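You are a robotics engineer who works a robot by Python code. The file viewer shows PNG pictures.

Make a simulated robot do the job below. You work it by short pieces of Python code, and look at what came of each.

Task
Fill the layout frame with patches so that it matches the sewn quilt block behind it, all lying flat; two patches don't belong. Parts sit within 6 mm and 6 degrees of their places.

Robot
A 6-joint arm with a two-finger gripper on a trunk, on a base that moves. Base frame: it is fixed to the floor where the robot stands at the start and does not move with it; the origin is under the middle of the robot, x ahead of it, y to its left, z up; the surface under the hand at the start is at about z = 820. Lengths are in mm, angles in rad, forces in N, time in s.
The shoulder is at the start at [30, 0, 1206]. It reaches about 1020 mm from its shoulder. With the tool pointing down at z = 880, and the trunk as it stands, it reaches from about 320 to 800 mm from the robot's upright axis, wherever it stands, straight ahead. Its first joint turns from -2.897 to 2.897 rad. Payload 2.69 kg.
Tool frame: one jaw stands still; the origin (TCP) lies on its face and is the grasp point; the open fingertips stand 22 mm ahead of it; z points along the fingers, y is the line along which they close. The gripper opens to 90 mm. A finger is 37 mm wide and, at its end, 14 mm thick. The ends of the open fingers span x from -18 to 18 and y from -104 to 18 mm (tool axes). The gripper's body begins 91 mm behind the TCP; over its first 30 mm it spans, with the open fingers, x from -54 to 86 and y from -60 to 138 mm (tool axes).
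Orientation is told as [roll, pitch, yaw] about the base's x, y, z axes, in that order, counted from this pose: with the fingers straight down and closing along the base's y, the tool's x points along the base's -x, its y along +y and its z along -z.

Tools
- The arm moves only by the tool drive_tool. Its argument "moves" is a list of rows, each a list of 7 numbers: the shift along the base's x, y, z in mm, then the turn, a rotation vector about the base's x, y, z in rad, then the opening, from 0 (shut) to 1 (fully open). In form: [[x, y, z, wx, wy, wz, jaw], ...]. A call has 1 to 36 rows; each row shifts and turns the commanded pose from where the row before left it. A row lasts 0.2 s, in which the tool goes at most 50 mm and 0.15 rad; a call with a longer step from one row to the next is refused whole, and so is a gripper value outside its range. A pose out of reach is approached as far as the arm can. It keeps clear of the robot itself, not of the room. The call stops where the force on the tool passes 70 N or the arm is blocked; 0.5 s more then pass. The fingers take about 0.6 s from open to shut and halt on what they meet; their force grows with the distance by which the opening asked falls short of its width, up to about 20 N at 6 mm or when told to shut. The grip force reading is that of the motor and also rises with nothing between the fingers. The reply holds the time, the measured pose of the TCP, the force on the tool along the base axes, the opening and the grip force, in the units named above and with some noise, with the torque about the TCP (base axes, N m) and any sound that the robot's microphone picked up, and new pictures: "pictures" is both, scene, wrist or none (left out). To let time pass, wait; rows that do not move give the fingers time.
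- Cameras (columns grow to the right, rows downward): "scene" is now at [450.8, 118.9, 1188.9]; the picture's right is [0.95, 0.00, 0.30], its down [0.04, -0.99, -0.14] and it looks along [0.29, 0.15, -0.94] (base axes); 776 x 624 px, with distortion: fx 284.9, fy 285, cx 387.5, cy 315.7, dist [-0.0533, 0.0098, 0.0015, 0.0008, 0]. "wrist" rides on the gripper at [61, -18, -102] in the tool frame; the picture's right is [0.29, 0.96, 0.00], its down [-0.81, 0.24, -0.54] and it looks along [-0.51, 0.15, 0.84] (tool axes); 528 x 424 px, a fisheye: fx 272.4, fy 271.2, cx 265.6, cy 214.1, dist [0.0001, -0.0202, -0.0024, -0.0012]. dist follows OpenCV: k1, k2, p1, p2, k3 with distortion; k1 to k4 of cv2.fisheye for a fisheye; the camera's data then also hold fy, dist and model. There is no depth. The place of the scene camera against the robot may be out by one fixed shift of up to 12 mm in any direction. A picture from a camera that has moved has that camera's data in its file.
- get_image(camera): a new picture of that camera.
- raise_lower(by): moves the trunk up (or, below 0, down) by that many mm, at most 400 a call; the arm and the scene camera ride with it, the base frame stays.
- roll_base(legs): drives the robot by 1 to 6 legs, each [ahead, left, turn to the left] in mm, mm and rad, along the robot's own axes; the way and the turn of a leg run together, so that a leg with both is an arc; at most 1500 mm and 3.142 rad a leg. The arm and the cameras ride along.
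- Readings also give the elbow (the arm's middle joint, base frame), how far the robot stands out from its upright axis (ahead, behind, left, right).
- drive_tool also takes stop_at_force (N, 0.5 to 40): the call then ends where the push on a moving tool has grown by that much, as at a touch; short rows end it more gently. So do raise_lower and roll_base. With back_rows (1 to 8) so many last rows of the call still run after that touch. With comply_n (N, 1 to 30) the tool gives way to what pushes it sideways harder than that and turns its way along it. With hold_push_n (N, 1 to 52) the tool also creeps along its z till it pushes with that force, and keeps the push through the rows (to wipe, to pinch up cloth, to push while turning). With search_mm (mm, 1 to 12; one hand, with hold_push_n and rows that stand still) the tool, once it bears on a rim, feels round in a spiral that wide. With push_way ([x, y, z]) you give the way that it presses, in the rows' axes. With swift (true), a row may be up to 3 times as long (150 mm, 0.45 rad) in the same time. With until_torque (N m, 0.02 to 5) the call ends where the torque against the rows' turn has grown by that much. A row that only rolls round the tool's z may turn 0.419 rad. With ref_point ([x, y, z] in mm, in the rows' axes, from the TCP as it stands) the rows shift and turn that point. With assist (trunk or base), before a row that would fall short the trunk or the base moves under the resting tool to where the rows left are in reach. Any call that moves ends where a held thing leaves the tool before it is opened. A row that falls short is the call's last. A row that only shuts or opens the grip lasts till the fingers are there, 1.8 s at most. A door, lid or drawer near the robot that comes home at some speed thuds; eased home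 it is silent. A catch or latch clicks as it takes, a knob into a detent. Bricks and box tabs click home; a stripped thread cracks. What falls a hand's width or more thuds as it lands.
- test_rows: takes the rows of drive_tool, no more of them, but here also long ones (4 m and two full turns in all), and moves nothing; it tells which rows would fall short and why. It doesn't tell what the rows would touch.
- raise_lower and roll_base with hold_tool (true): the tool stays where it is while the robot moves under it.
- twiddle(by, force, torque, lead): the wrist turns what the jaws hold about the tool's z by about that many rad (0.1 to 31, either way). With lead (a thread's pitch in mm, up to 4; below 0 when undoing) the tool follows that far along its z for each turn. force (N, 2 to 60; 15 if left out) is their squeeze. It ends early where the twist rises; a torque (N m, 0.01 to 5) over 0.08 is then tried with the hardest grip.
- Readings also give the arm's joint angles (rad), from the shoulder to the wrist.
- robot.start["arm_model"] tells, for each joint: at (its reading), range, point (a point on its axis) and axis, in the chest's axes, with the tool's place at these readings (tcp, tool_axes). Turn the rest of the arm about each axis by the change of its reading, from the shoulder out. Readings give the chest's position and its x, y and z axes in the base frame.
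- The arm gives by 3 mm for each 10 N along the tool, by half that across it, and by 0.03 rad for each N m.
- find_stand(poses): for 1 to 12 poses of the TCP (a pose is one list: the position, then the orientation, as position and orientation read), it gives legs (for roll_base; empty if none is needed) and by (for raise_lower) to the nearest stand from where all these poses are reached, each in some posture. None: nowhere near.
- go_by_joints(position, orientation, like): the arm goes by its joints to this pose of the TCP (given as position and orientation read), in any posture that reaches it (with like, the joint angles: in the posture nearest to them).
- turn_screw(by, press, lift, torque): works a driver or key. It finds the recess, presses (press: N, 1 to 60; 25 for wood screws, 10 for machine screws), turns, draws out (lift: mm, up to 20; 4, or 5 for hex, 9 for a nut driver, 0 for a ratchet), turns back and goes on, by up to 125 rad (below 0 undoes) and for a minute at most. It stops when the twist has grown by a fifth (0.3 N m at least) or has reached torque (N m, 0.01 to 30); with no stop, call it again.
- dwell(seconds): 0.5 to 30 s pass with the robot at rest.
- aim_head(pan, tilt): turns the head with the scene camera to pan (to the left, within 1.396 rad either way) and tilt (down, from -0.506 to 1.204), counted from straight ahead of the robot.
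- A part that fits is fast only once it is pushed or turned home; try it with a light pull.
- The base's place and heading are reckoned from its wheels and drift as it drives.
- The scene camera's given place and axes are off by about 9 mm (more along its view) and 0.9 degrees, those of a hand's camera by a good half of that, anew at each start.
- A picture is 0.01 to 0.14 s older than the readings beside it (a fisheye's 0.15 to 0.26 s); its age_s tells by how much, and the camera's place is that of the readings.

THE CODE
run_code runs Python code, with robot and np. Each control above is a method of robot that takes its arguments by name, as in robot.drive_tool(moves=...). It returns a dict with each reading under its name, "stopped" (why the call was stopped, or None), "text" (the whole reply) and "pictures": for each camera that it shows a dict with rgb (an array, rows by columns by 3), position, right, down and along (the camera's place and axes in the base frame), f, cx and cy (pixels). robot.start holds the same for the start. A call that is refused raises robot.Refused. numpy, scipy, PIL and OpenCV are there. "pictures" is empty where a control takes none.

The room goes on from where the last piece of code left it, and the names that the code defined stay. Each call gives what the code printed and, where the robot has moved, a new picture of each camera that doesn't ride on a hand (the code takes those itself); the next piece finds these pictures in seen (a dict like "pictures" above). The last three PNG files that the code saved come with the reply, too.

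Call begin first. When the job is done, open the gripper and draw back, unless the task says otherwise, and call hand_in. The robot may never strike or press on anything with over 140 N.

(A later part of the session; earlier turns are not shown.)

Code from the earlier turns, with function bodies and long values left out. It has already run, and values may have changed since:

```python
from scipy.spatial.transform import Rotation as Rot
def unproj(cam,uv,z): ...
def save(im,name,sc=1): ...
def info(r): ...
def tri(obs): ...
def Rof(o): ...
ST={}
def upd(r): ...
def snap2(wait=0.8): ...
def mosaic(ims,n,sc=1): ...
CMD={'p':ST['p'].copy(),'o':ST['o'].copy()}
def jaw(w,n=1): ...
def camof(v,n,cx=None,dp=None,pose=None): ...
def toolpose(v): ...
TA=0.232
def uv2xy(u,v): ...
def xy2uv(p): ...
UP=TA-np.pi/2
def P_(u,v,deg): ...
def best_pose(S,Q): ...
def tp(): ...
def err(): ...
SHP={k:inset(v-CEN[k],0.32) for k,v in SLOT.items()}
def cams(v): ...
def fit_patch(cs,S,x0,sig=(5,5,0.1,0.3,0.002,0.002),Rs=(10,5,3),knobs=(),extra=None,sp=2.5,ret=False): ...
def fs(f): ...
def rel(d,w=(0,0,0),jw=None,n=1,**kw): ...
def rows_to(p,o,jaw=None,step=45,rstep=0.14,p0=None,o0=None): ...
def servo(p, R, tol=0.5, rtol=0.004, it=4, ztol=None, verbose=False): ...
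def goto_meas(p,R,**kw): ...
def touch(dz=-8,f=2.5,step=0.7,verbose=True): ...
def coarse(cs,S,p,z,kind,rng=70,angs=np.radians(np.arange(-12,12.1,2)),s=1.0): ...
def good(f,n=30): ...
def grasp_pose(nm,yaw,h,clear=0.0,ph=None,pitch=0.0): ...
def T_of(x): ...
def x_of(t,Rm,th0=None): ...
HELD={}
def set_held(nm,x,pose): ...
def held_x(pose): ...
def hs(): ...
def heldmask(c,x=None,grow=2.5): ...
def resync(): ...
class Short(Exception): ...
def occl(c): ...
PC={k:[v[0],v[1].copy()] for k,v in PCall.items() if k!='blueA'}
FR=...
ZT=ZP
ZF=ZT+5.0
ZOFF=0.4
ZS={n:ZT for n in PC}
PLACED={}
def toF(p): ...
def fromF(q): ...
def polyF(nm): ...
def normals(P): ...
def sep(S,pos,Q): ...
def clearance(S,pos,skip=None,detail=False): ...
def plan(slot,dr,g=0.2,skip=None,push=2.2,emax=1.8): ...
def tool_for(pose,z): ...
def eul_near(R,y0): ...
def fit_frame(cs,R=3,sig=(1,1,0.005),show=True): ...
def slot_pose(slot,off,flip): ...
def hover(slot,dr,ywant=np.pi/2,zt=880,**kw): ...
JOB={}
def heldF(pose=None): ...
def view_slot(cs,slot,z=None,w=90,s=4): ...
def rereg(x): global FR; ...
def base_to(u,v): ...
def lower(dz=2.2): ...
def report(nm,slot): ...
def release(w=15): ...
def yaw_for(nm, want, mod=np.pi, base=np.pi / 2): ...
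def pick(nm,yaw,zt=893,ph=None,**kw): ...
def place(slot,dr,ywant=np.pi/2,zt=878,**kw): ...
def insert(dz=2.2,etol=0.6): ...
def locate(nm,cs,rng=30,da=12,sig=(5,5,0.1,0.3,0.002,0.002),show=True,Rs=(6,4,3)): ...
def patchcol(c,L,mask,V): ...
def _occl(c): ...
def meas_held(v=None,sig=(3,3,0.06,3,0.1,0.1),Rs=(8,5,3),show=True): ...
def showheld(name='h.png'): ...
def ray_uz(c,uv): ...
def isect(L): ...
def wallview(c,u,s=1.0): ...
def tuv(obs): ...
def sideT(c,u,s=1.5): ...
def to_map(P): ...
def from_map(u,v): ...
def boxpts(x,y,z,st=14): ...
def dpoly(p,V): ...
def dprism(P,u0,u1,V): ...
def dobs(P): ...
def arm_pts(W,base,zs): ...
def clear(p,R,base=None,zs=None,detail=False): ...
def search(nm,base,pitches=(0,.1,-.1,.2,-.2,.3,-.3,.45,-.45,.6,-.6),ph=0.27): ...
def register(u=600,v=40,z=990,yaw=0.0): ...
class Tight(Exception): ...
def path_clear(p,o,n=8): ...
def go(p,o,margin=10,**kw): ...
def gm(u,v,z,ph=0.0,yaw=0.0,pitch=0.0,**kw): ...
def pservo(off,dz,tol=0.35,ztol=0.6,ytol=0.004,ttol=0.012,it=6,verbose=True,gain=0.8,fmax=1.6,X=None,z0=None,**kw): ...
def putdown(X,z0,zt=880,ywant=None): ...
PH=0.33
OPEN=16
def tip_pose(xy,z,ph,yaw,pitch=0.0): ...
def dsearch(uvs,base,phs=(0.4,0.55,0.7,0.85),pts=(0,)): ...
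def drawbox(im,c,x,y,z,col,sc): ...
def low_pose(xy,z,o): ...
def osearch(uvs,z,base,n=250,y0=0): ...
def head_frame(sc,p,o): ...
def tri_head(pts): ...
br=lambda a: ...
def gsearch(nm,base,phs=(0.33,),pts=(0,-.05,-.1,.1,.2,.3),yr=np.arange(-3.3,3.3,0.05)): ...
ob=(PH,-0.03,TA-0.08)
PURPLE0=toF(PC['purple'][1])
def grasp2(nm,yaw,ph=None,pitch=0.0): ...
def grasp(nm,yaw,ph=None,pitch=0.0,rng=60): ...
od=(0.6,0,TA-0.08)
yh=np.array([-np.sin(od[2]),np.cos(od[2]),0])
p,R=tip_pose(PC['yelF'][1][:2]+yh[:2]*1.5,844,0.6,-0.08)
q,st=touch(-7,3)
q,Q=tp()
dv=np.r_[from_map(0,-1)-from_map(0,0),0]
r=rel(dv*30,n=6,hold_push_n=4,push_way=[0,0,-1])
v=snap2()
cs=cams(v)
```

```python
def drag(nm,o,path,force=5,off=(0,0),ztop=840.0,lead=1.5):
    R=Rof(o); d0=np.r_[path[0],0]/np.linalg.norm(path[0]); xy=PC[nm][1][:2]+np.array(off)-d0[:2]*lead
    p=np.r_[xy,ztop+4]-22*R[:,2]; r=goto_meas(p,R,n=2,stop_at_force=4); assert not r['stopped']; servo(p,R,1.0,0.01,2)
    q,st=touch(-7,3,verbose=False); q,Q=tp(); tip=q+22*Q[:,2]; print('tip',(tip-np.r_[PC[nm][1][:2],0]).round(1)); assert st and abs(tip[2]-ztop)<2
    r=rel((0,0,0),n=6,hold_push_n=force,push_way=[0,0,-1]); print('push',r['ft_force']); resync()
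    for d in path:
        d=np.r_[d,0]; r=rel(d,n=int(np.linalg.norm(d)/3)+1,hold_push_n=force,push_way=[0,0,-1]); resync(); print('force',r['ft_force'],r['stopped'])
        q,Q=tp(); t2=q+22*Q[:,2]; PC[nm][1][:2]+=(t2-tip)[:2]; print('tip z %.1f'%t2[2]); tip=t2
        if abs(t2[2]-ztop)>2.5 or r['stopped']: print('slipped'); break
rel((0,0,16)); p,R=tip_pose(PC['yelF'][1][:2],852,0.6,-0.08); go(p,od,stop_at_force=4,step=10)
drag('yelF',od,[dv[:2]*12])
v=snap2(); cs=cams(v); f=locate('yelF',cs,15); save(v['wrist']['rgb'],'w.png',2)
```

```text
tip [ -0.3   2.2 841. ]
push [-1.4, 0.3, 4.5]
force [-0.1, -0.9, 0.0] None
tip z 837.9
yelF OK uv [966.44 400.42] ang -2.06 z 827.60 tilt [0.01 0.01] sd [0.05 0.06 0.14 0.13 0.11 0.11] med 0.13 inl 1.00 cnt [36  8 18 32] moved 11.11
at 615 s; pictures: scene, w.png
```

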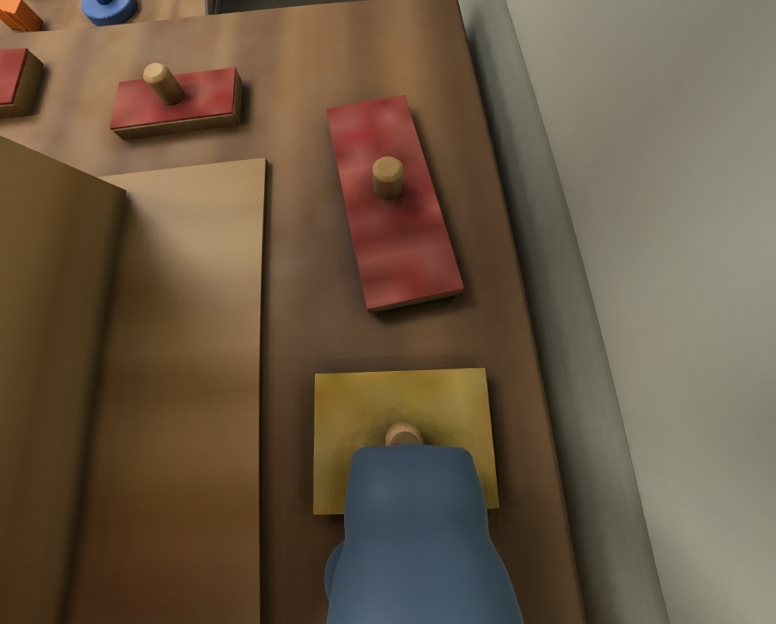

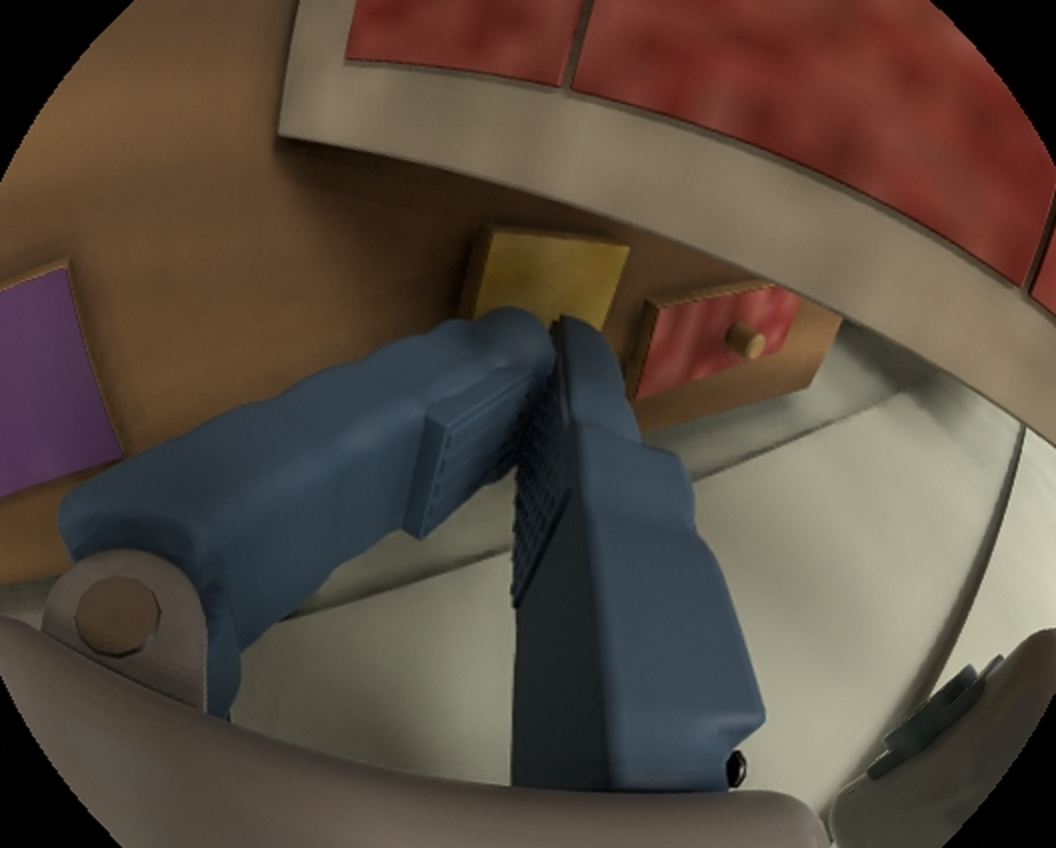

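```python
rel((0,0,20)); jaw(16,1)
b=ST['r']['robot x, y, heading']
for ph in (0.45,0.5,0.55):
    for y in (-0.04,-0.08): print(ph,y,clear(*grasp_pose('yelF',TA+y,5,2,ph,0),detail=True))
def gp_y(h,c,ph=0.5,y=-0.06):
    # h: height of the fixed tip above the patch; the pad overhangs less when it is higher
    R=Rof((ph,0,TA+y)); yh=np.array([-np.sin(TA+y),np.cos(TA+y),0]); tip=np.r_[PC['yelF'][1][:2],ZT+ZOFF+h]+yh*(6+6*np.tan(ph)+c); return tip-22*R[:,2],R
p,R=gp_y(22,2.2); r=go(p,(0.5,0,TA-0.06),stop_at_force=4,step=10,margin=6); assert not r['stopped']; print(servo(p,R,0.9,0.01,3))
cs=cams(snap2()); f=locate('yelF',cs,8)
p,R=gp_y(10,2.2); r=goto_meas(p,R,n=3,stop_at_force=4); assert not r['stopped']; print(servo(p,R,0.9,0.01,2))
q,st=touch(-8); q,Q=tp(); print('tip h',(q+22*Q[:,2])[2]-ZT)
r=jaw(12.5,1); info(r); q,st=touch(-4); q,Q=tp(); print('tip h',(q+22*Q[:,2])[2]-ZT)
r=jaw(0,1); info(r)
v=snap2(); cs=cams(v); f=locate('yelF',cs,0,sig=(3,3,0.06,3,0.1,0.1),Rs=(10,6,3)); save(v['wrist']['rgb'],'w.png',2)
```

```text
0.45 -0.04 {'body-easel': 7, 'arm-wall': 8, 'head-easel': 13}
0.45 -0.08 {'body-easel': 4, 'arm-wall': 12, 'head-wall': 14}
0.5 -0.04 {'arm-wall': 8, 'body-easel': 10, 'head-easel': 13}
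0.5 -0.08 {'body-easel': 6, 'arm-wall': 13, 'head-easel': 13}
0.55 -0.04 {'arm-wall': 9, 'body-easel': 12, 'head-easel': 13}
0.55 -0.08 {'body-easel': 9, 'head-easel': 13, 'arm-wall': 14}
(array([0.03580569, 0.06809974, 0.56753607]), array([0.00276064, 0.00222733, 0.0007503 ]))
yelF OK uv [966.35 400.52] ang -2.04 z 827.45 tilt [-0.   -0.02] sd [0.06 0.06 0.16 0.12 0.11 0.11] med 0.12 inl 1.00 cnt [36  9 17 47] moved 0.13
(array([-0.03061759, -0.19455209, -0.2055742 ]), array([-0.00475072, -0.00045194, -0.00805344]))
touch True [965.69 401.77] 853.93 [0.41, -0.24, 1.28]
tip h 7.175569056080917
stopped None; time 626.0; position [848.3, 613.1, 854.5]; orientation [0.501, 0.001, 0.179]; ft_force [0.2, 0.0, 0.0]; grip_width 12.7; grasp_force 0.0; 
touch True [965.55 401.8 ] 851.88 [-0.04, 0.0, 0.25]
tip h 5.11031461760399
stopped None; time 628.7; position [850.4, 614.0, 852.0]; orientation [0.501, -0.001, 0.181]; ft_force [0.3, 0.9, 2.8]; grip_width 8.8; grasp_force 19.8; 
yelF OK uv [967.07 403.04] ang -1.70 z 828.95 tilt [-3.65 -1.23] sd [0.07 0.07 0.17 0.15 0.53 0.33] med 0.19 inl 0.98 cnt [36  2 21 29] moved 2.62
at 630 s; pictures: scene, w.png
```

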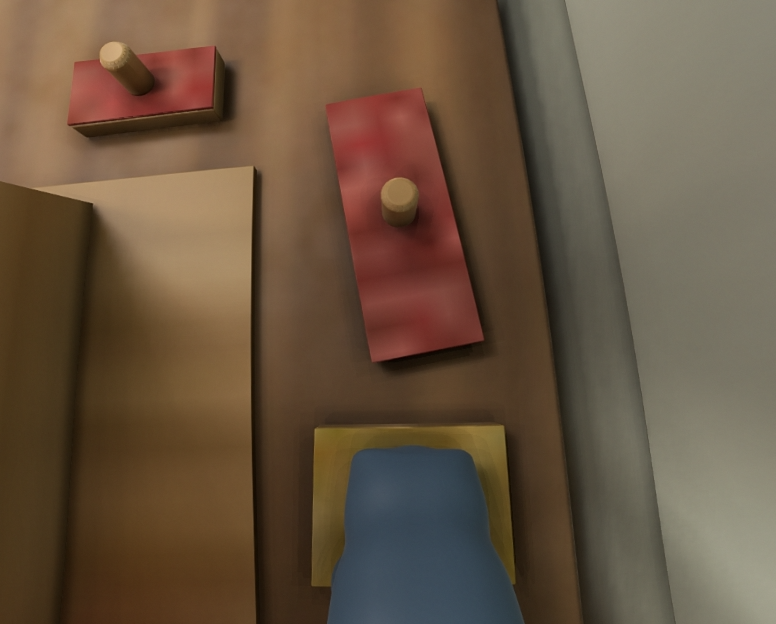

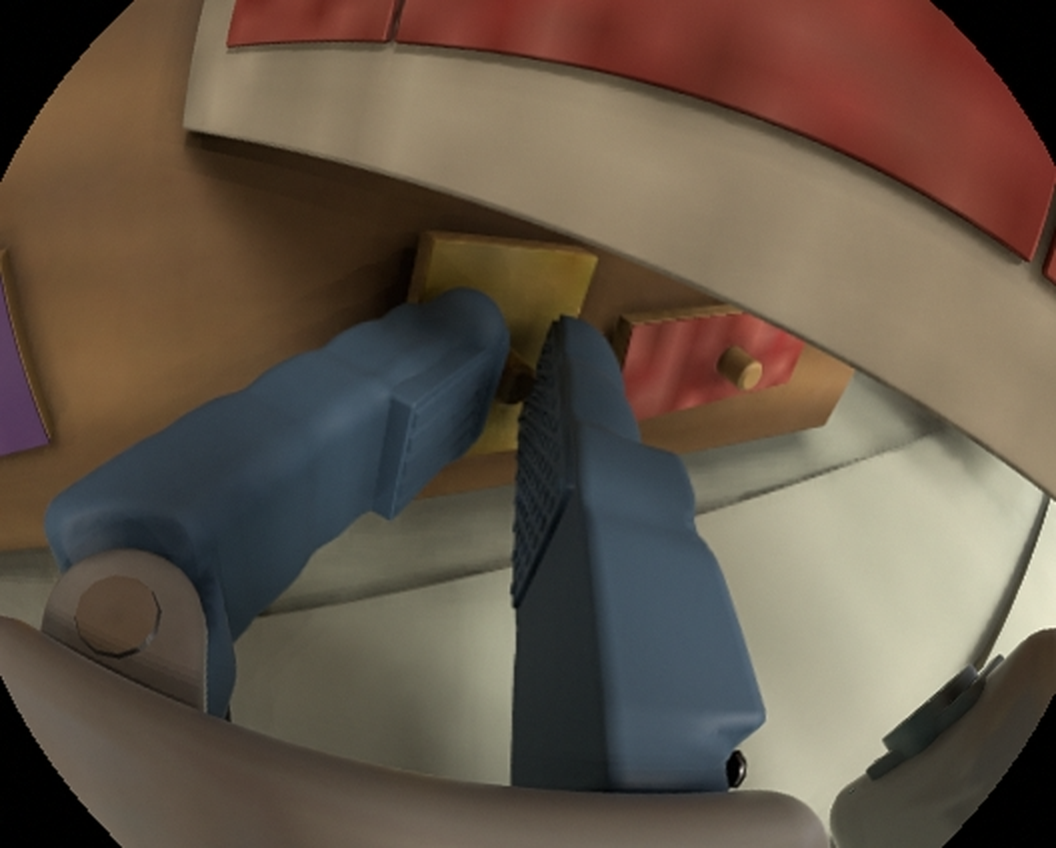

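```python
set_held('yelF',f['x'],toolpose(v)); print(hs())
r=rel((0,0,3),n=2); r=rel(dv*70,n=7,stop_at_force=4); info(r)
f,cs=meas_held(Rs=(10,6,3))
upd(robot.dwell(seconds=4)); f,cs=meas_held(Rs=(10,6,3))
```

```text
in hand t [ -0.65 -10.73  20.86] lean y 32.75 x 0.76 deg
STOPPED stopped in row 1: the held thing left the tool; the commanded pose is now the measured one
stopped stopped in row 1: the held thing left the tool; the commanded pose is now the measured one; time 631.2; position [846.9, 613.9, 853.8]; orientation [0.501, 0.001, 0.181]; ft_force [-0.1, 0.3, 0.5]; grip_width 0.1; grasp_force 13.6; 
held OK uv [967.98 403.31] ang 0.99 z 827.47 tilt [ 0.29 -0.46] sd [0.07 0.08 0.17 0.17 0.55 0.35] med 0.12 inl 0.99 cnt [35  2 18 28] | in hand t [ -2.18 -12.14  24.3 ] lean y 28.56 x 0.71 deg w 0.1
held OK uv [967.98 403.34] ang 1.00 z 827.50 tilt [ 0.46 -0.49] sd [0.07 0.08 0.17 0.17 0.56 0.34] med 0.11 inl 0.99 cnt [35  2 18 28] | in hand t [ -2.18 -12.11  24.29] lean y 28.40 x 0.78 deg w 0.1
at 637 s; pictures: scene
```

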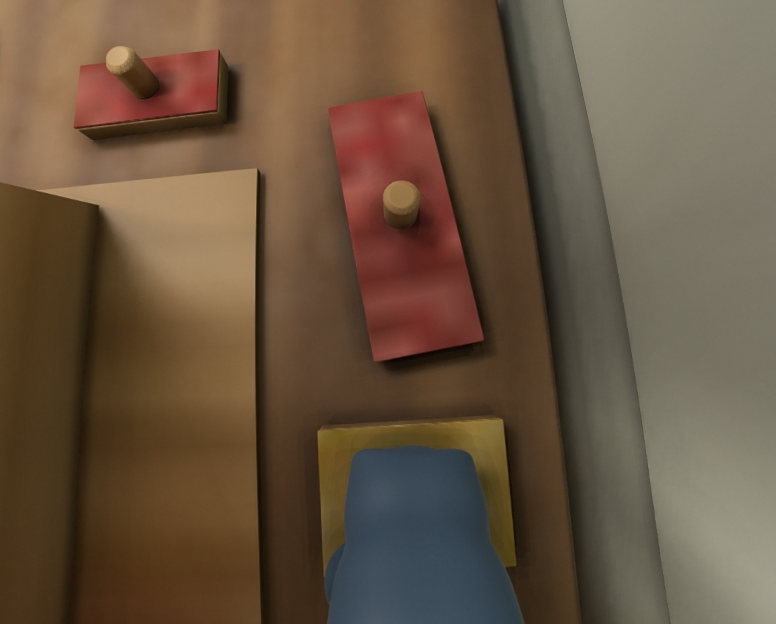

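```python
PC['yelF'][1]=f['x'][:3].copy(); HELD.clear()
r=rel(dv*25,n=8,stop_at_force=6); info(r); q,Q=tp(); print('tip h',(q+22*Q[:,2])[2]-ZT)
PC['yelF'][1][:2]+=dv[:2]*24
v=snap2(); cs=cams(v); f=locate('yelF',cs,28,sig=(3,3,0.1,3,0.1,0.1))
```

```text
stopped None; time 638.9; position [853.6, 589.9, 854.9]; orientation [0.501, 0.001, 0.179]; ft_force [-0.4, -0.3, -0.2]; grip_width 0.1; grasp_force 13.8; 
tip h 8.123187044627343
yelF OK uv [967.35 379.23] ang 1.53 z 827.44 tilt [ 0.13 -0.37] sd [0.07 0.07 0.16 0.16 0.52 0.34] med 0.14 inl 1.00 cnt [36  3 18 29] moved 0.64
at 640 s; pictures: scene
```

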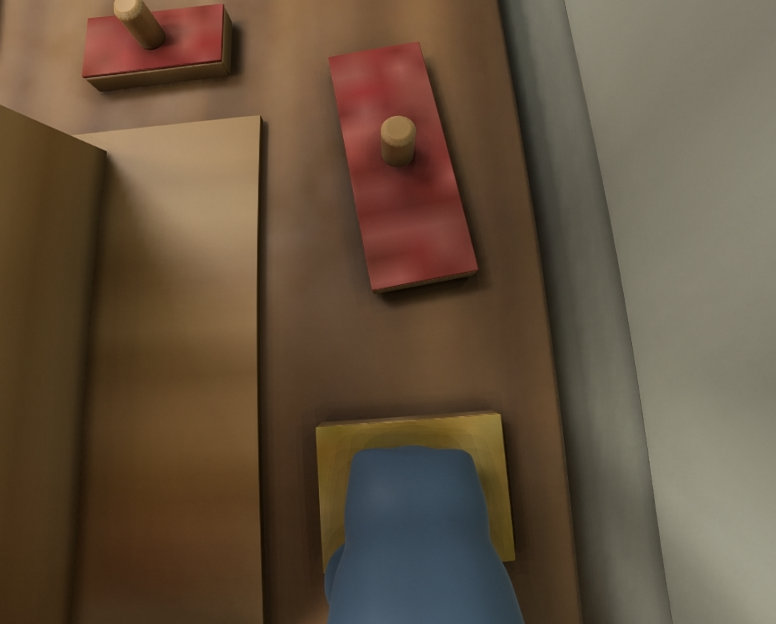

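```python
rel((0,0,-1)); r=rel(dv*47,n=12,stop_at_force=6); info(r); PC['yelF'][1][:2]+=dv[:2]*47
rel((0,0,30)); jaw(OPEN,1)
p,R=grasp_pose('yelF',ob[2],32,2,PH,ob[1]); r=go(p,ob,stop_at_force=4,step=10); assert not r['stopped']
f,cs=grasp('yelF',ob[2],PH,ob[1],rng=25); assert f
rel((0,0,20)); r=go(np.r_[from_map(955,190),CMD['p'][2]],CMD['o'],stop_at_force=4,step=10)
gm(820,130,900,0.35,0.1)
f,cs=putdown(np.r_[from_map(815,130),FR[2]],ZT)
locate('purple',cs,0); print(toF(PC['purple'][1])-PURPLE0)
```

```text
stopped None; time 643.0; position [863.7, 543.8, 853.9]; orientation [0.503, 0.003, 0.181]; ft_force [-0.4, 0.1, 1.0]; grip_width 0.1; grasp_force 13.9; 
yelF OK uv [965.73 332.71] ang 2.30 z 827.45 tilt [ 0. -0.] sd [0.06 0.07 0.18 0.13 0.11 0.11] med 0.10 inl 0.98 cnt [36 11 15 45] moved 1.7
tip height 1.36 width 10.5 force 19.9
held OK uv [965.74 336.51] ang 2.82 z 842.02 tilt [-2.36 -1.36] sd [0.07 0.09 0.17 0.13 0.46 0.28] med 0.13 inl 0.92 cnt [36  3 22 24] | in hand t [-0.64 -8.93 19.86] lean y 20.94 x -0.67 deg w 10.5
yelF OK uv [815.47 130.55] ang 0.57 z 827.51 tilt [-0.01  0.02] sd [0.07 0.07 0.18 0.19 0.53 0.4 ] med 0.08 inl 1.00 cnt [36  8 22 41] moved 0.6
purple OK uv [963.61 233.58] ang 96.30 z 827.58 tilt [ 0.04 -0.06] sd [0.23 0.15 0.23 0.19 0.11 0.11] med 0.07 inl 1.00 cnt [14 16 18 40] moved 0.73
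[ 0.24995217 -0.68927926 -0.00268965]
at 675 s; pictures: scene
```

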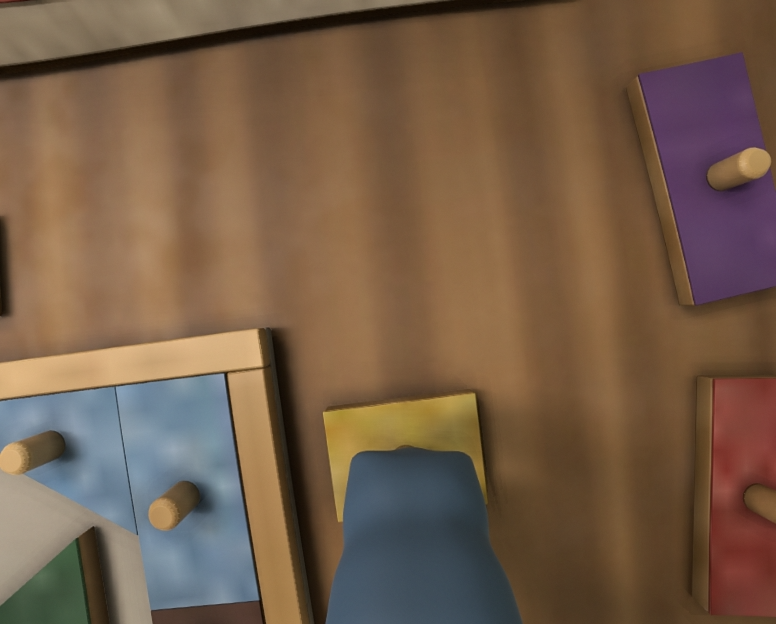

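```python
rel((0,0,25))
p,R=grasp_pose('redF1',ob[2],32,2,PH,ob[1]); go(np.r_[p[:2],900]-np.r_[uv2xy(30,0),0],ob); go(p,ob,stop_at_force=4)
f,cs=grasp('redF1',ob[2],PH,ob[1],rng=40); assert f
rel((0,0,25)); gm(800,100,900,0.35,-0.05); gm(730,150,900,0.35,1.2)
f,cs=putdown(np.r_[from_map(720,250),FR[2]+np.pi],ZT,ywant=np.pi/2)
```

```text
redF1 OK uv [965.03  93.92] ang 83.60 z 827.47 tilt [ 0.01 -0.  ] sd [0.07 0.08 0.11 0.18 0.11 0.11] med 0.12 inl 1.00 cnt [15 23 22 59] moved 0.27
tip height 1.37 width 10.7 force 20.2
held OK uv [965.24  96.36] ang 84.61 z 842.47 tilt [ 0.1  -1.33] sd [0.14 0.07 0.22 0.41 0.52 0.57] med 0.13 inl 1.00 cnt [ 7 13 27 43] | in hand t [-0.76 -9.   19.35] lean y 19.12 x -0.35 deg w 10.7
redF1 OK uv [720.71 251.78] ang 180.68 z 826.99 tilt [-0.31  0.43] sd [0.08 0.09 0.18 0.36 0.55 0.56] med 0.10 inl 1.00 cnt [ 8 27 21 60] moved 0.94
at 704 s; pictures: scene
```

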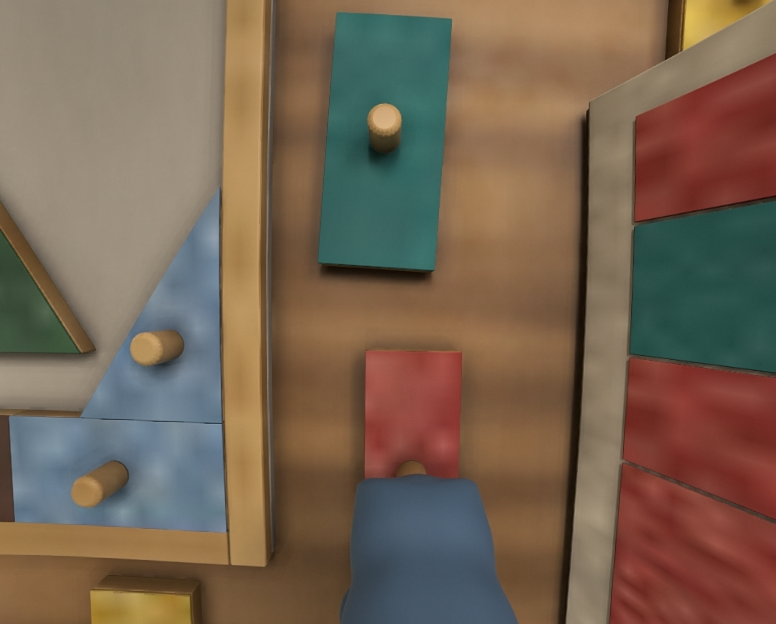

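```python
rel((0,0,40)); gm(600,150,960,0,0.6); gm(550,150,990,0,0)
def base_m(u,v):
    q=xy2uv(from_map(u,v)); return base_to(*q)
base_m(110,155); base_m(110,560)
PC['sky3']=['sky3',np.r_[from_map(506,567),UP]]; PC['triN']=['triR',best_pose(SHP['triR'],np.array([from_map(*q) for q in [(535,504),(442,509),(436,450)]]))]
PC['long2']=['sill',np.r_[from_map(677,592),UP+np.radians(91)]]; PC['red3']=['w3',np.r_[from_map(862,567),UP]]
for k in PC: ZS.setdefault(k,ZT)
gm(450,420,960,0,0); LV=[snap2()]; cs=cams(LV[-1])
for k in ('yelL','redL','teal'):
    p0=PC[k][1].copy(); f=locate(k,cs,15)
for k in ('sky3','triN'): locate(k,cs,20)
gm(500,620,930,0,0); gm(680,620,930,0,0); LV.append(snap2()); cs=cams(LV[-1])
for k in ('long2','red3','redF2'): locate(k,cs,20)
save(mosaic([v['wrist']['rgb'] for v in LV],2,1.7),'w.png')
```

```text
stopped None; time 710.4; position [413.5, 254.0, 991.5]; orientation [-0.003, 0.003, 0.237]; ft_force [0.2, -0.6, -0.6]; grip_width 16.3; grasp_force 0.1; 
base [109.9 158.1] 0.0
stopped None; time 713.0; position [320.4, 657.5, 991.1]; orientation [-0.003, 0.003, 0.239]; ft_force [-0.3, 0.0, 0.1]; grip_width 16.3; grasp_force 0.0; 
base [109.1 572.4] 0.003
yelL OK uv [516.91 388.54] ang -0.69 z 827.68 tilt [-0.03 -0.02] sd [0.18 0.19 0.32 0.26 0.11 0.11] med 0.11 inl 1.00 cnt [18 24 18 24] moved 6.33
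redL OK uv [475.24 244.18] ang 2.32 z 827.54 tilt [-0.01 -0.01] sd [0.24 0.24 0.51 0.29 0.11 0.11] med 0.12 inl 1.00 cnt [11 18 11 24] moved 6.36
teal OK uv [585.75 243.15] ang -2.43 z 827.49 tilt [-0.02 -0.03] sd [0.34 0.3  0.36 0.25 0.11 0.11] med 0.10 inl 1.00 cnt [18 43 18 40] moved 6.28
sky3 OK uv [508.79 572.04] ang -1.76 z 827.54 tilt [ 0.03 -0.03] sd [0.11 0.15 0.26 0.24 0.11 0.11] med 0.15 inl 1.00 cnt [43 35 43 18] moved 4.31
triN OK uv [473.41 492.23] ang 171.80 z 827.45 tilt [ 0.01 -0.  ] sd [0.08 0.07 0.1  0.19 0.11 0.11] med 0.04 inl 1.00 cnt [65 48 60] moved 3.61
long2 OK uv [678.83 598.87] ang 91.63 z 827.41 tilt [-0.11  0.  ] sd [0.12 0.06 0.06 0.09 0.1  0.08] med 0.10 inl 0.99 cnt [114  19 147  30] moved 5.47
red3 BAD uv [863.9 574.7] ang 1.84 z 827.33 tilt [-0.01 -0.05] sd [0.36 0.14 0.38 0.21 0.11 0.11] med 0.13 inl 1.00 cnt [16 33 11 48] moved 6.22
redF2 BAD uv [968.67 508.62] ang 98.48 z 827.48 tilt [0. 0.] sd [0.64 0.33 0.88 0.27 0.11 0.11] med 0.03 inl 1.00 cnt [10  0 15 30] moved 6.27
at 720 s; pictures: scene, w.png
```

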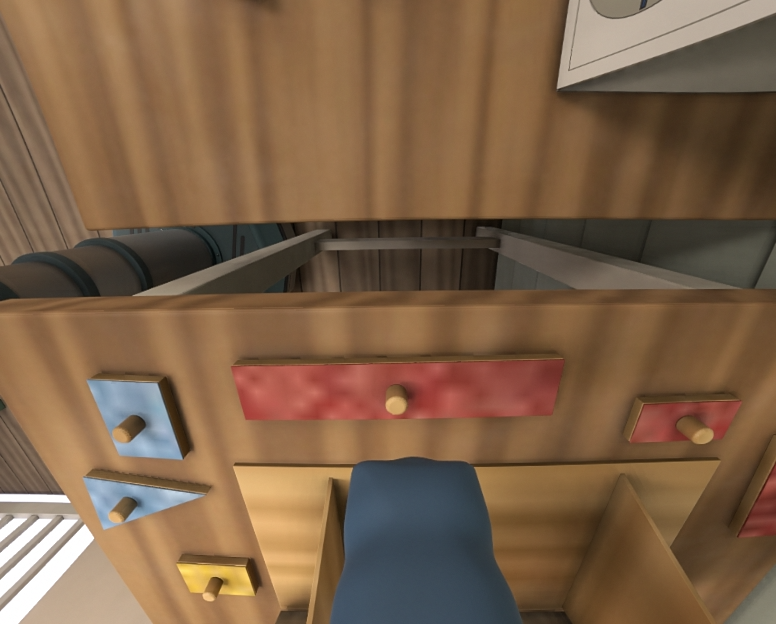

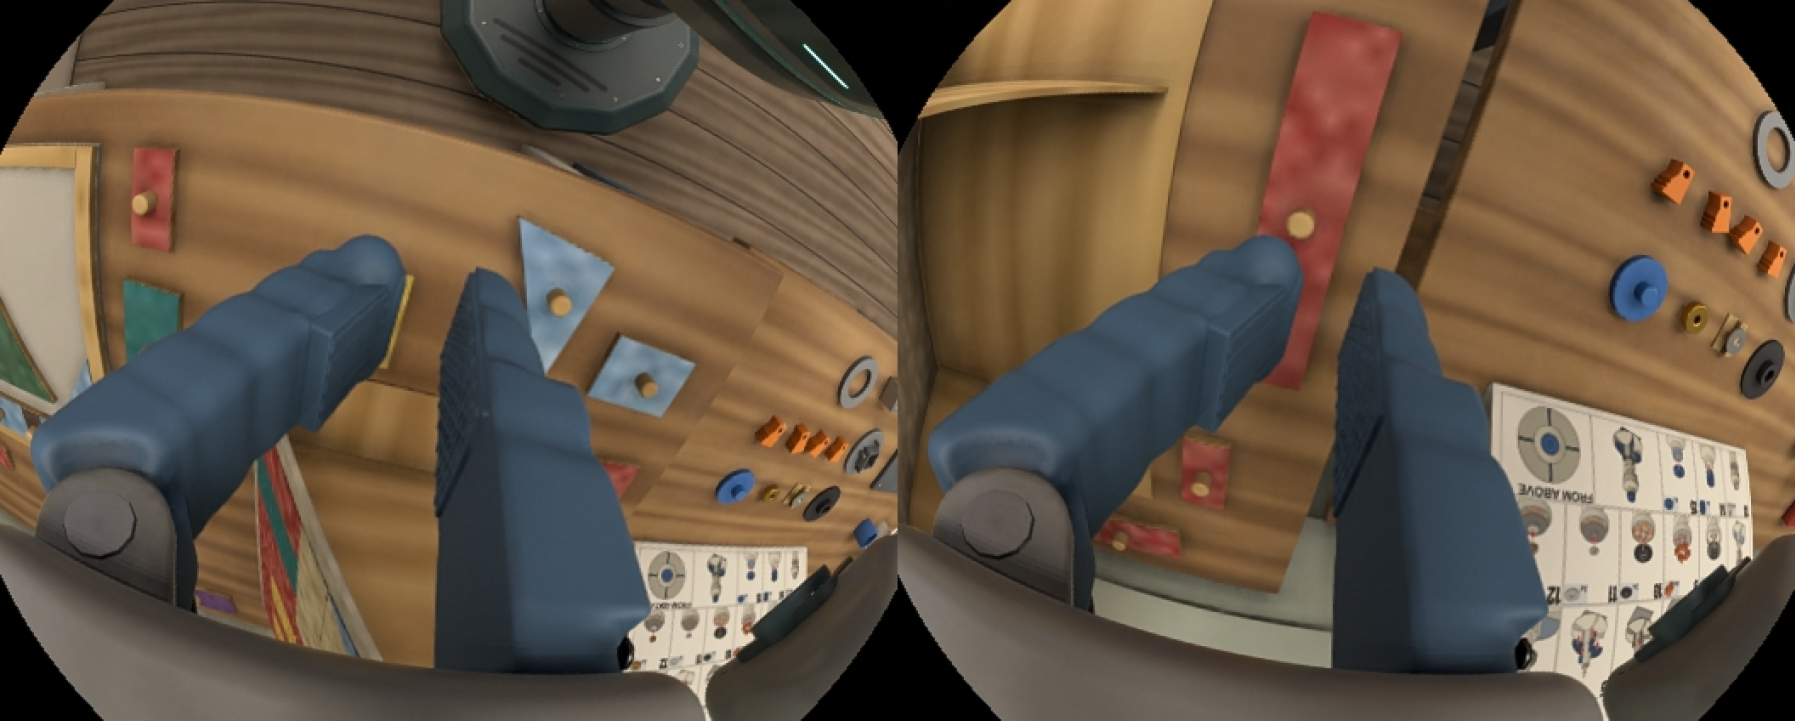

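```python
keep={k:PC[k][1].copy() for k in ('yelL','redL','teal','sky3','triN','long2')}
rereg(FR+np.r_[uv2xy(0.3,6.3),0])
for k in keep: PC[k][1]=keep[k]
PC['red3'][1]=P_(863.9,574.7,1.84)
w_,s_=cs
P,e=tri([(s_,(558,90)),(w_,((1492-898)/1.7,385/1.7))]); print('sign corner',to_map(P).round(),e)
w0_=camof(LV[0],'wrist'); P,e=tri([(w0_,(806/1.7,548/1.7)),(w_,((1748-898)/1.7,448/1.7))]); print('sign corner 2',to_map(P).round(),e)
print('edge ray',[to_map(unproj(s_,np.array([[776,27]],float),z)[0]).round() for z in (800,850,900)])
yr=np.arange(-3.3,3.3,0.1)
for nm in ('long2','red3'): 
    gsearch(nm,(120,600),pts=(0,),yr=yr)
    for y in (-np.pi/2,0,np.pi/2,np.pi): print('     ',round(y,2),clear(*grasp_pose(nm,TA+y,0,0),from_map(120,600),detail=True))
for nm in ('sky3','triN'):
    for b in ((110,565),(130,200)):
        print(nm,b,[(round(y,2),round(clear(*grasp_pose(nm,TA+y,0,0),from_map(*b)))) for y in np.arange(-np.pi,3.2,np.pi/4)])
```

```text
sign corner [791. 770. 733.] [array([0.7, 0.1]), array([ 0.2, -0.3])]
sign corner 2 [ 776. 1172.  739.] [array([0.3, 0.1]), array([-0.4, -0.2])]
edge ray [array([854., 774., 800.]), array([800., 750., 850.]), array([747., 726., 900.])]
   long2 roll 0.33 pitch 0 yaw 1.80 {'head-easel': 53, 'arm-easel': 60, 'fing-easel': 70}
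      -1.57 {'arm-easel': 43, 'fing-easel': 64, 'head-easel': 67}
      0 {'arm-easel': -29, 'body-easel': 18, 'fing-easel': 28}
      1.57 {'arm-easel': 43, 'body-easel': 62, 'head-easel': 67}
      3.14 {'head-easel': 10, 'arm-sign': 67, 'body-table': 71}
   red3 roll 0.33 pitch 0 yaw -1.80 {'head-easel': 34, 'arm-easel': 36, 'head-wall': 44}
      -1.57 {'arm-easel': 20, 'fing-easel': 40, 'head-easel': 49}
      0 {'arm-easel': -50, 'body-easel': -6, 'fing-easel': -2}
      1.57 {'reach': -99, 'body-easel': 36, 'fing-easel': 45}
      3.14 {'head-easel': -5, 'fing-easel': 46, 'body-table': 71}
sky3 (110, 565) [(np.float64(-3.14), 16), (np.float64(-2.36), 21), (np.float64(-1.57), 43), (np.float64(-0.79), 44), (np.float64(0.0), -9), (np.float64(0.79), -35), (np.float64(1.57), 16), (np.float64(2.36), 55), (np.float64(3.14), 16)]
sky3 (130, 200) [(np.float64(-3.14), 16), (np.float64(-2.36), 21), (np.float64(-1.57), 43), (np.float64(-0.79), 47), (np.float64(0.0), -9), (np.float64(0.79), -40), (np.float64(1.57), 3), (np.float64(2.36), 50), (np.float64(3.14), 16)]
triN (110, 565) [(np.float64(-3.14), 45), (np.float64(-2.36), -4), (np.float64(-1.57), -3), (np.float64(-0.79), 27), (np.float64(0.0), 38), (np.float64(0.79), -16), (np.float64(1.57), -46), (np.float64(2.36), 0), (np.float64(3.14), 45)]
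triN (130, 200) [(np.float64(-3.14), 45), (np.float64(-2.36), -4), (np.float64(-1.57), -3), (np.float64(-0.79), 27), (np.float64(0.0), 38), (np.float64(0.79), -16), (np.float64(1.57), -46), (np.float64(2.36), -2), (np.float64(3.14), 45)]
at 720 s; pictures: none, as the robot has not moved
```

```python
def dobs(P):
    M=to_map(P); e=np.minimum(dprism(M,556,915,[(320,824),(328,820),(490,1098),(482,1104)]),np.minimum(dprism(M,624,638,[(325,820),(512,820),(447,1040)]),dprism(M,830,844,[(325,820),(512,820),(447,1040)])))
    sign=dprism(M[:,[1,0,2]],762,1180,[(780,730),(1030,730),(1030,1020)])
    return {'easel':e,'wall':1032-0.013*M[:,1]-M[:,0],'table':np.where(M[:,0]>400,M[:,2]-841,999),'sign':sign}
K=PC['redF2'][1][:2]; bb=from_map(120,620)
def hookB(o,h=1.5,gap=3,x0=8):
    R=Rof((o[0],o[1],TA+o[2])); c=np.array([15*np.sign(-o[1]),14,21.]); yh=np.array([R[0,1],R[1,1]]); yh/=np.linalg.norm(yh)
    # point of the finger's back that meets the knob's top edge
    s=(12-h-abs(R[2,0])*(15-x0))/abs(R[2,2]); m=np.array([x0*np.sign(-o[1]),15.5,21-s]); p=np.r_[K-yh*(6+gap),0]-R@m; p[2]=828+h-(R@c)[2]; return p,R
def hookA(o,x0=7):
    R=Rof((o[0],o[1],TA+o[2])); T=np.array([(s*a,b,c) for s in(1,-1) for a,b,c in[(15,0,22),(17,-34,10.4),(17,-18.5,14.5)]],float); yh=np.array([R[0,1],R[1,1]]); yh/=np.linalg.norm(yh)
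    z=829-(T@R.T)[:,2].min(); m=np.array([-x0*np.sign(o[1]),0,22]); eng=840-(z+(R@m)[2]); m[2]-=max(eng,0); p=np.r_[K+yh*8,0]-R@m; p[2]=z; return p,R,eng
res=[]
for r_ in (-.3,-.4,-.5,-.6):
    for pt in (-.15,-.25,-.35,-.45):
        res.append(max((clear(*hookB((r_,pt,y)),bb),r_,pt,round(y,2)) for y in np.arange(-.5,.7,.1)))
for c in sorted(res)[::-1][:5]: print('B',np.round(c,2),clear(*hookB(c[1:]),bb,detail=True))
res=[]
for r_ in (.3,.36,.42):
    for pt in (.2,.3,.4,.5):
        res.append(max((clear(*hookA((r_,pt,y))[:2],bb),r_,pt,round(y,2)) for y in np.arange(2.9,3.9,.1)))
for c in sorted(res)[::-1][:5]: print('A',np.round(c,2),clear(*hookA(c[1:])[:2],bb,detail=True),'engagement %.1f'%hookA(c[1:])[2])
```

```text
B [16.77 -0.4  -0.25 -0.  ] {'body-easel': 17, 'head-wall': 19, 'head-table': 20}
B [13.76 -0.4  -0.15  0.4 ] {'arm-easel': 14, 'body-easel': 15, 'fing-wall': 16}
B [ 8.85 -0.4  -0.35 -0.1 ] {'body-easel': 9, 'head-wall': 10, 'head-table': 17}
B [ 7.77 -0.5  -0.15  0.6 ] {'head-table': 8, 'fing-wall': 10, 'body-easel': 21}
B [ 6.14 -0.3  -0.25 -0.  ] {'arm-easel': 6, 'body-easel': 12, 'head-wall': 23}
A [-2.9   0.36  0.2   3.5 ] {'body-wall': -3, 'head-easel': -3, 'head-wall': 5} engagement 7.9
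A [-3.36  0.42  0.2   3.5 ] {'head-easel': -3, 'body-wall': 0, 'head-wall': 9} engagement 5.8
A [-4.32  0.36  0.3   3.3 ] {'head-easel': -4, 'body-wall': 2, 'arm-easel': 26} engagement 7.0
A [-4.51  0.36  0.4   3.4 ] {'head-easel': -5, 'arm-easel': 14, 'body-wall': 18} engagement 6.1
A [-4.51  0.3   0.3   3.3 ] {'head-easel': -5, 'body-wall': 1, 'arm-easel': 12} engagement 8.6
at 720 s; pictures: none, as the robot has not moved
```

```python
gm(500,620,930,0,0); base_m(120,620)
yaw=yaw_for('red3',-np.pi/2)-0.15
gm(640,640,915,0,-0.8); gm(800,620,905,PH,yaw-TA)
cs=cams(snap2()); f=locate('long2',cs,15); f=locate('red3',cs,15)
p,R=grasp_pose('red3',yaw,32,2); print(clear(p,R,detail=True)); r=go(p,(PH,0,yaw),stop_at_force=4); assert not r['stopped']
print(ST['r']['joint angles'])
f,cs=grasp('red3',yaw,rng=20); showheld()
```

```text
stopped None; time 722.4; position [340.2, 782.1, 929.9]; orientation [0.001, 0.0, 0.229]; ft_force [-0.9, -0.2, 0.8]; grip_width 16.3; grasp_force 0.1; 
base [121.6 630.3] -0.001
long2 OK uv [678.42 599.58] ang 91.71 z 827.58 tilt [-0.02  0.  ] sd [0.27 0.19 0.1  0.27 0.11 0.11] med 0.08 inl 1.00 cnt [65  7 54  0] moved 0.82
red3 OK uv [864.11 575.68] ang 1.91 z 827.48 tilt [-0. -0.] sd [0.09 0.09 0.2  0.19 0.11 0.11] med 0.06 inl 1.00 cnt [11 24 21 30] moved 1.0
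{'arm-easel': 29, 'head-easel': 33, 'head-wall': 44}
[-0.175, 1.044, 0.0, 1.419, -0.056, 0.349, 1.686]
red3 OK uv [864.05 575.54] ang 2.00 z 827.62 tilt [ 0.01 -0.01] sd [0.11 0.09 0.25 0.18 0.11 0.11] med 0.13 inl 1.00 cnt [ 3 18 15 32] moved 0.15
tip height 1.64 width 10.5 force 20.1
held OK uv [866.5  574.85] ang 1.94 z 843.14 tilt [-0.53  1.45] sd [0.13 0.15 0.41 0.3  0.8  0.8 ] med 0.13 inl 1.00 cnt [ 0 10 28 29] | in hand t [ 0.31 -9.07 19.12] lean y 20.60 x 0.41 deg w 10.5
at 743 s; pictures: scene, h.png
```

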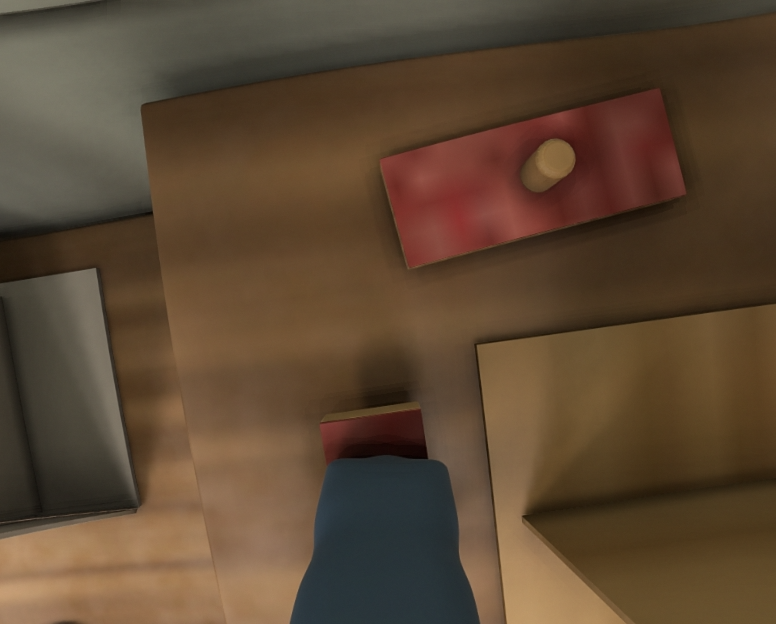

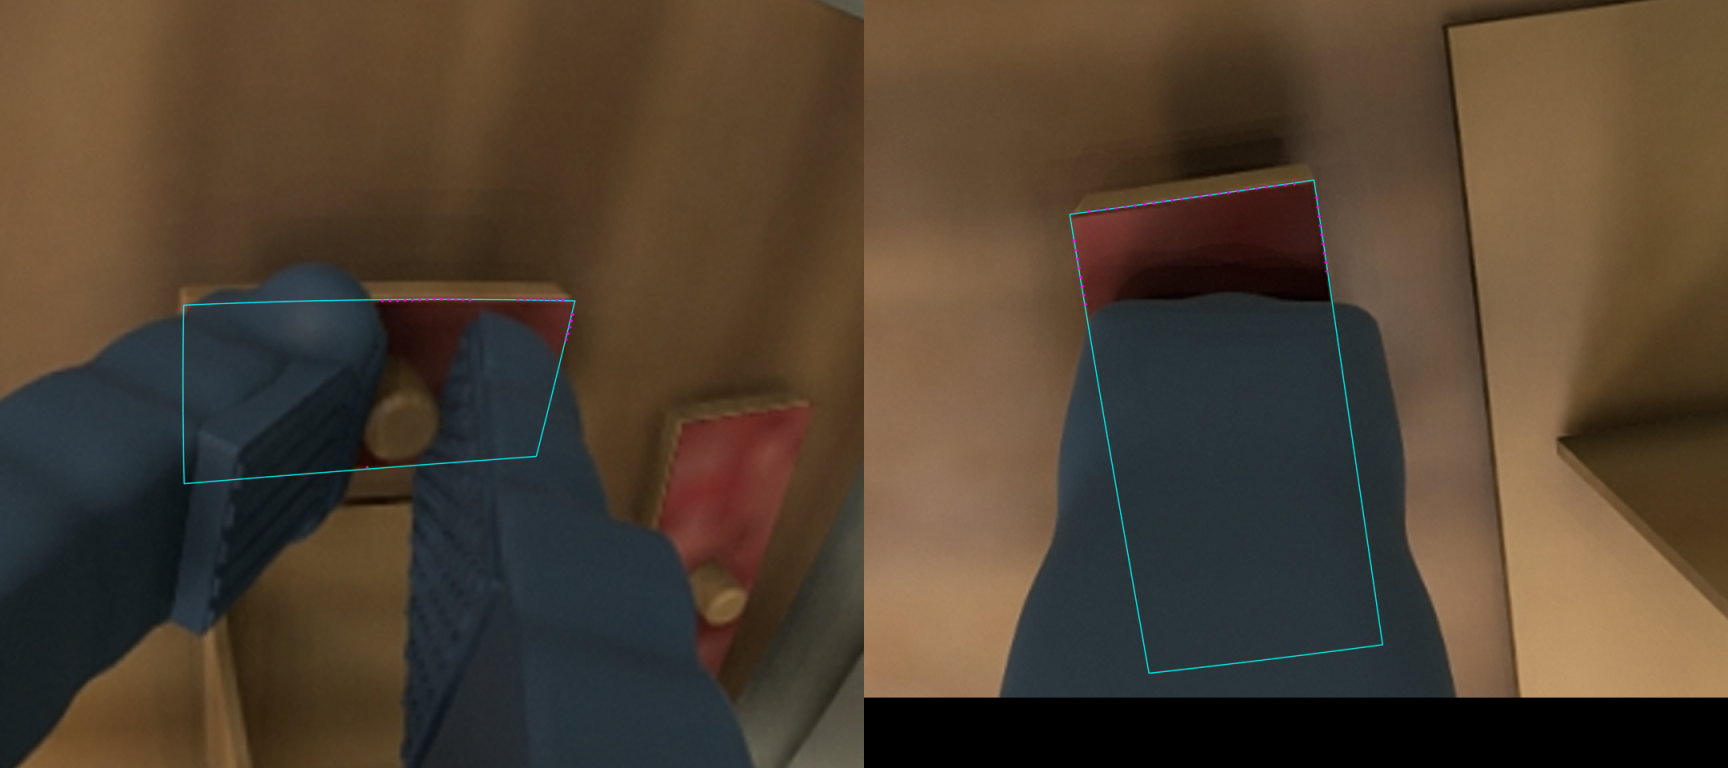

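```python
locate('redF2',cs,10)
rel((0,0,35))
gm(790,610,905,0.1,-1.6); gm(560,610,905,0.0,-0.9); gm(470,590,905,0.0,-0.3); gm(465,400,905,0.1,0); gm(490,200,905,0.33,0)
f,cs=meas_held(Rs=(5,3)); x=fit_frame(cs,R=8,sig=(5,5,0.01))
f,cs=putdown(fromF(np.r_[-115,-105,np.pi/2]),ZF,ywant=0)
```

```text
redF2 OK uv [969.75 509.83] ang 98.49 z 827.56 tilt [-0.04 -0.02] sd [0.07 0.07 0.08 0.11 0.09 0.11] med 0.11 inl 0.98 cnt [15 69 27 50] moved 1.71
held OK uv [491.06 205.47] ang 99.17 z 883.36 tilt [-2.13 -0.78] sd [0.15 0.15 0.44 0.31 0.88 0.9 ] med 0.09 inl 1.00 cnt [ 0  8 23 27] | in hand t [ 0.16 -9.07 19.17] lean y 20.97 x 0.77 deg w 10.5
frame shift [-0.31  2.82] deg 0.152 med 0.05 [22  0  0 51]
red3 OK uv [498.95 131.54] ang 90.81 z 832.26 tilt [-0.07  0.18] sd [0.13 0.12 0.39 0.42 0.96 0.89] med 0.13 inl 1.00 cnt [ 3 16 16 33] moved 0.8
at 762 s; pictures: scene
```

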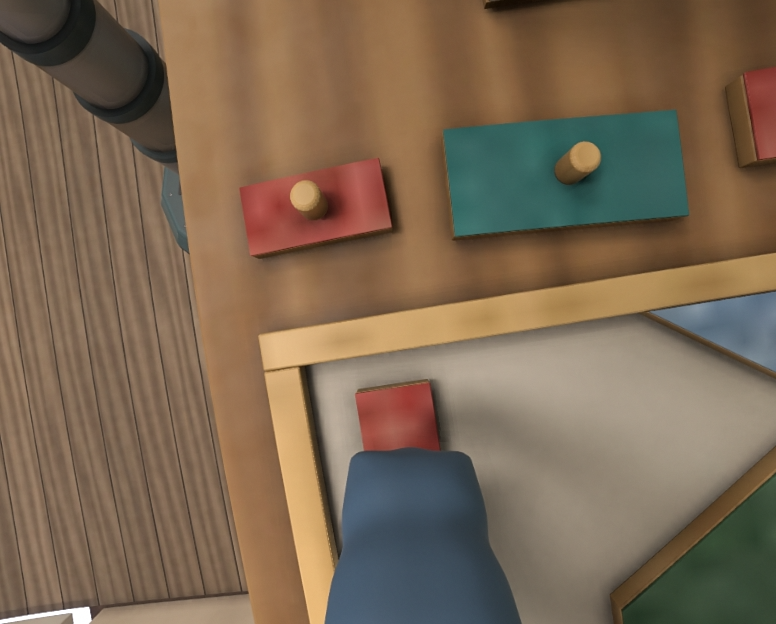

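```python
rel((0,0,25)); gm(465,400,905,0,0); gm(470,600,905,0,0); jaw(0,1)
gm(650,610,905,-0.2,0,-0.1); oB=(-0.4,-0.25,0.0)
K=PC['redF2'][1][:2].copy(); p,R=hookB(oB,h=18); oBw=(oB[0],oB[1],TA+oB[2])
pre=p+np.r_[uv2xy(-60,90),5]; print(path_clear(pre,oBw),clear(p,R,detail=True),clear(*hookB(oB),detail=True))
r=go(pre,oBw); info(r); print(r['joint angles'])
print(robot.test_rows(moves=rows_to(hookB(oB)[0],oBw))['text'])
v=snap2(); cs=cams(v); f=locate('redF2',cs,10); save(v['wrist']['rgb'],'w.png',2)
```

```text
(np.float64(17.132680994085316), {'head-sign': 17, 'head-table': 42, 'fing-easel': 59}) {'body-easel': 18, 'head-wall': 22, 'arm-easel': 36} {'head-wall': 18, 'body-easel': 18, 'head-table': 20}
stopped None; time 771.3; position [747.9, 783.0, 880.2]; orientation [-0.404, -0.242, 0.233]; ft_force [0.5, 0.5, -0.4]; grip_width 0.0; grasp_force 15.8; 
[-0.318, 1.208, 0.0, 1.084, -0.646, 0.75, 0.595]
every row is in reach
redF2 BAD uv [969.48 511.39] ang 98.42 z 827.63 tilt [-0.02 -0.04] sd [0.31 0.46 0.18 0.19 0.11 0.11] med 0.10 inl 0.95 cnt [ 0 35 15 41] moved 1.58
at 772 s; pictures: scene, w.png
```

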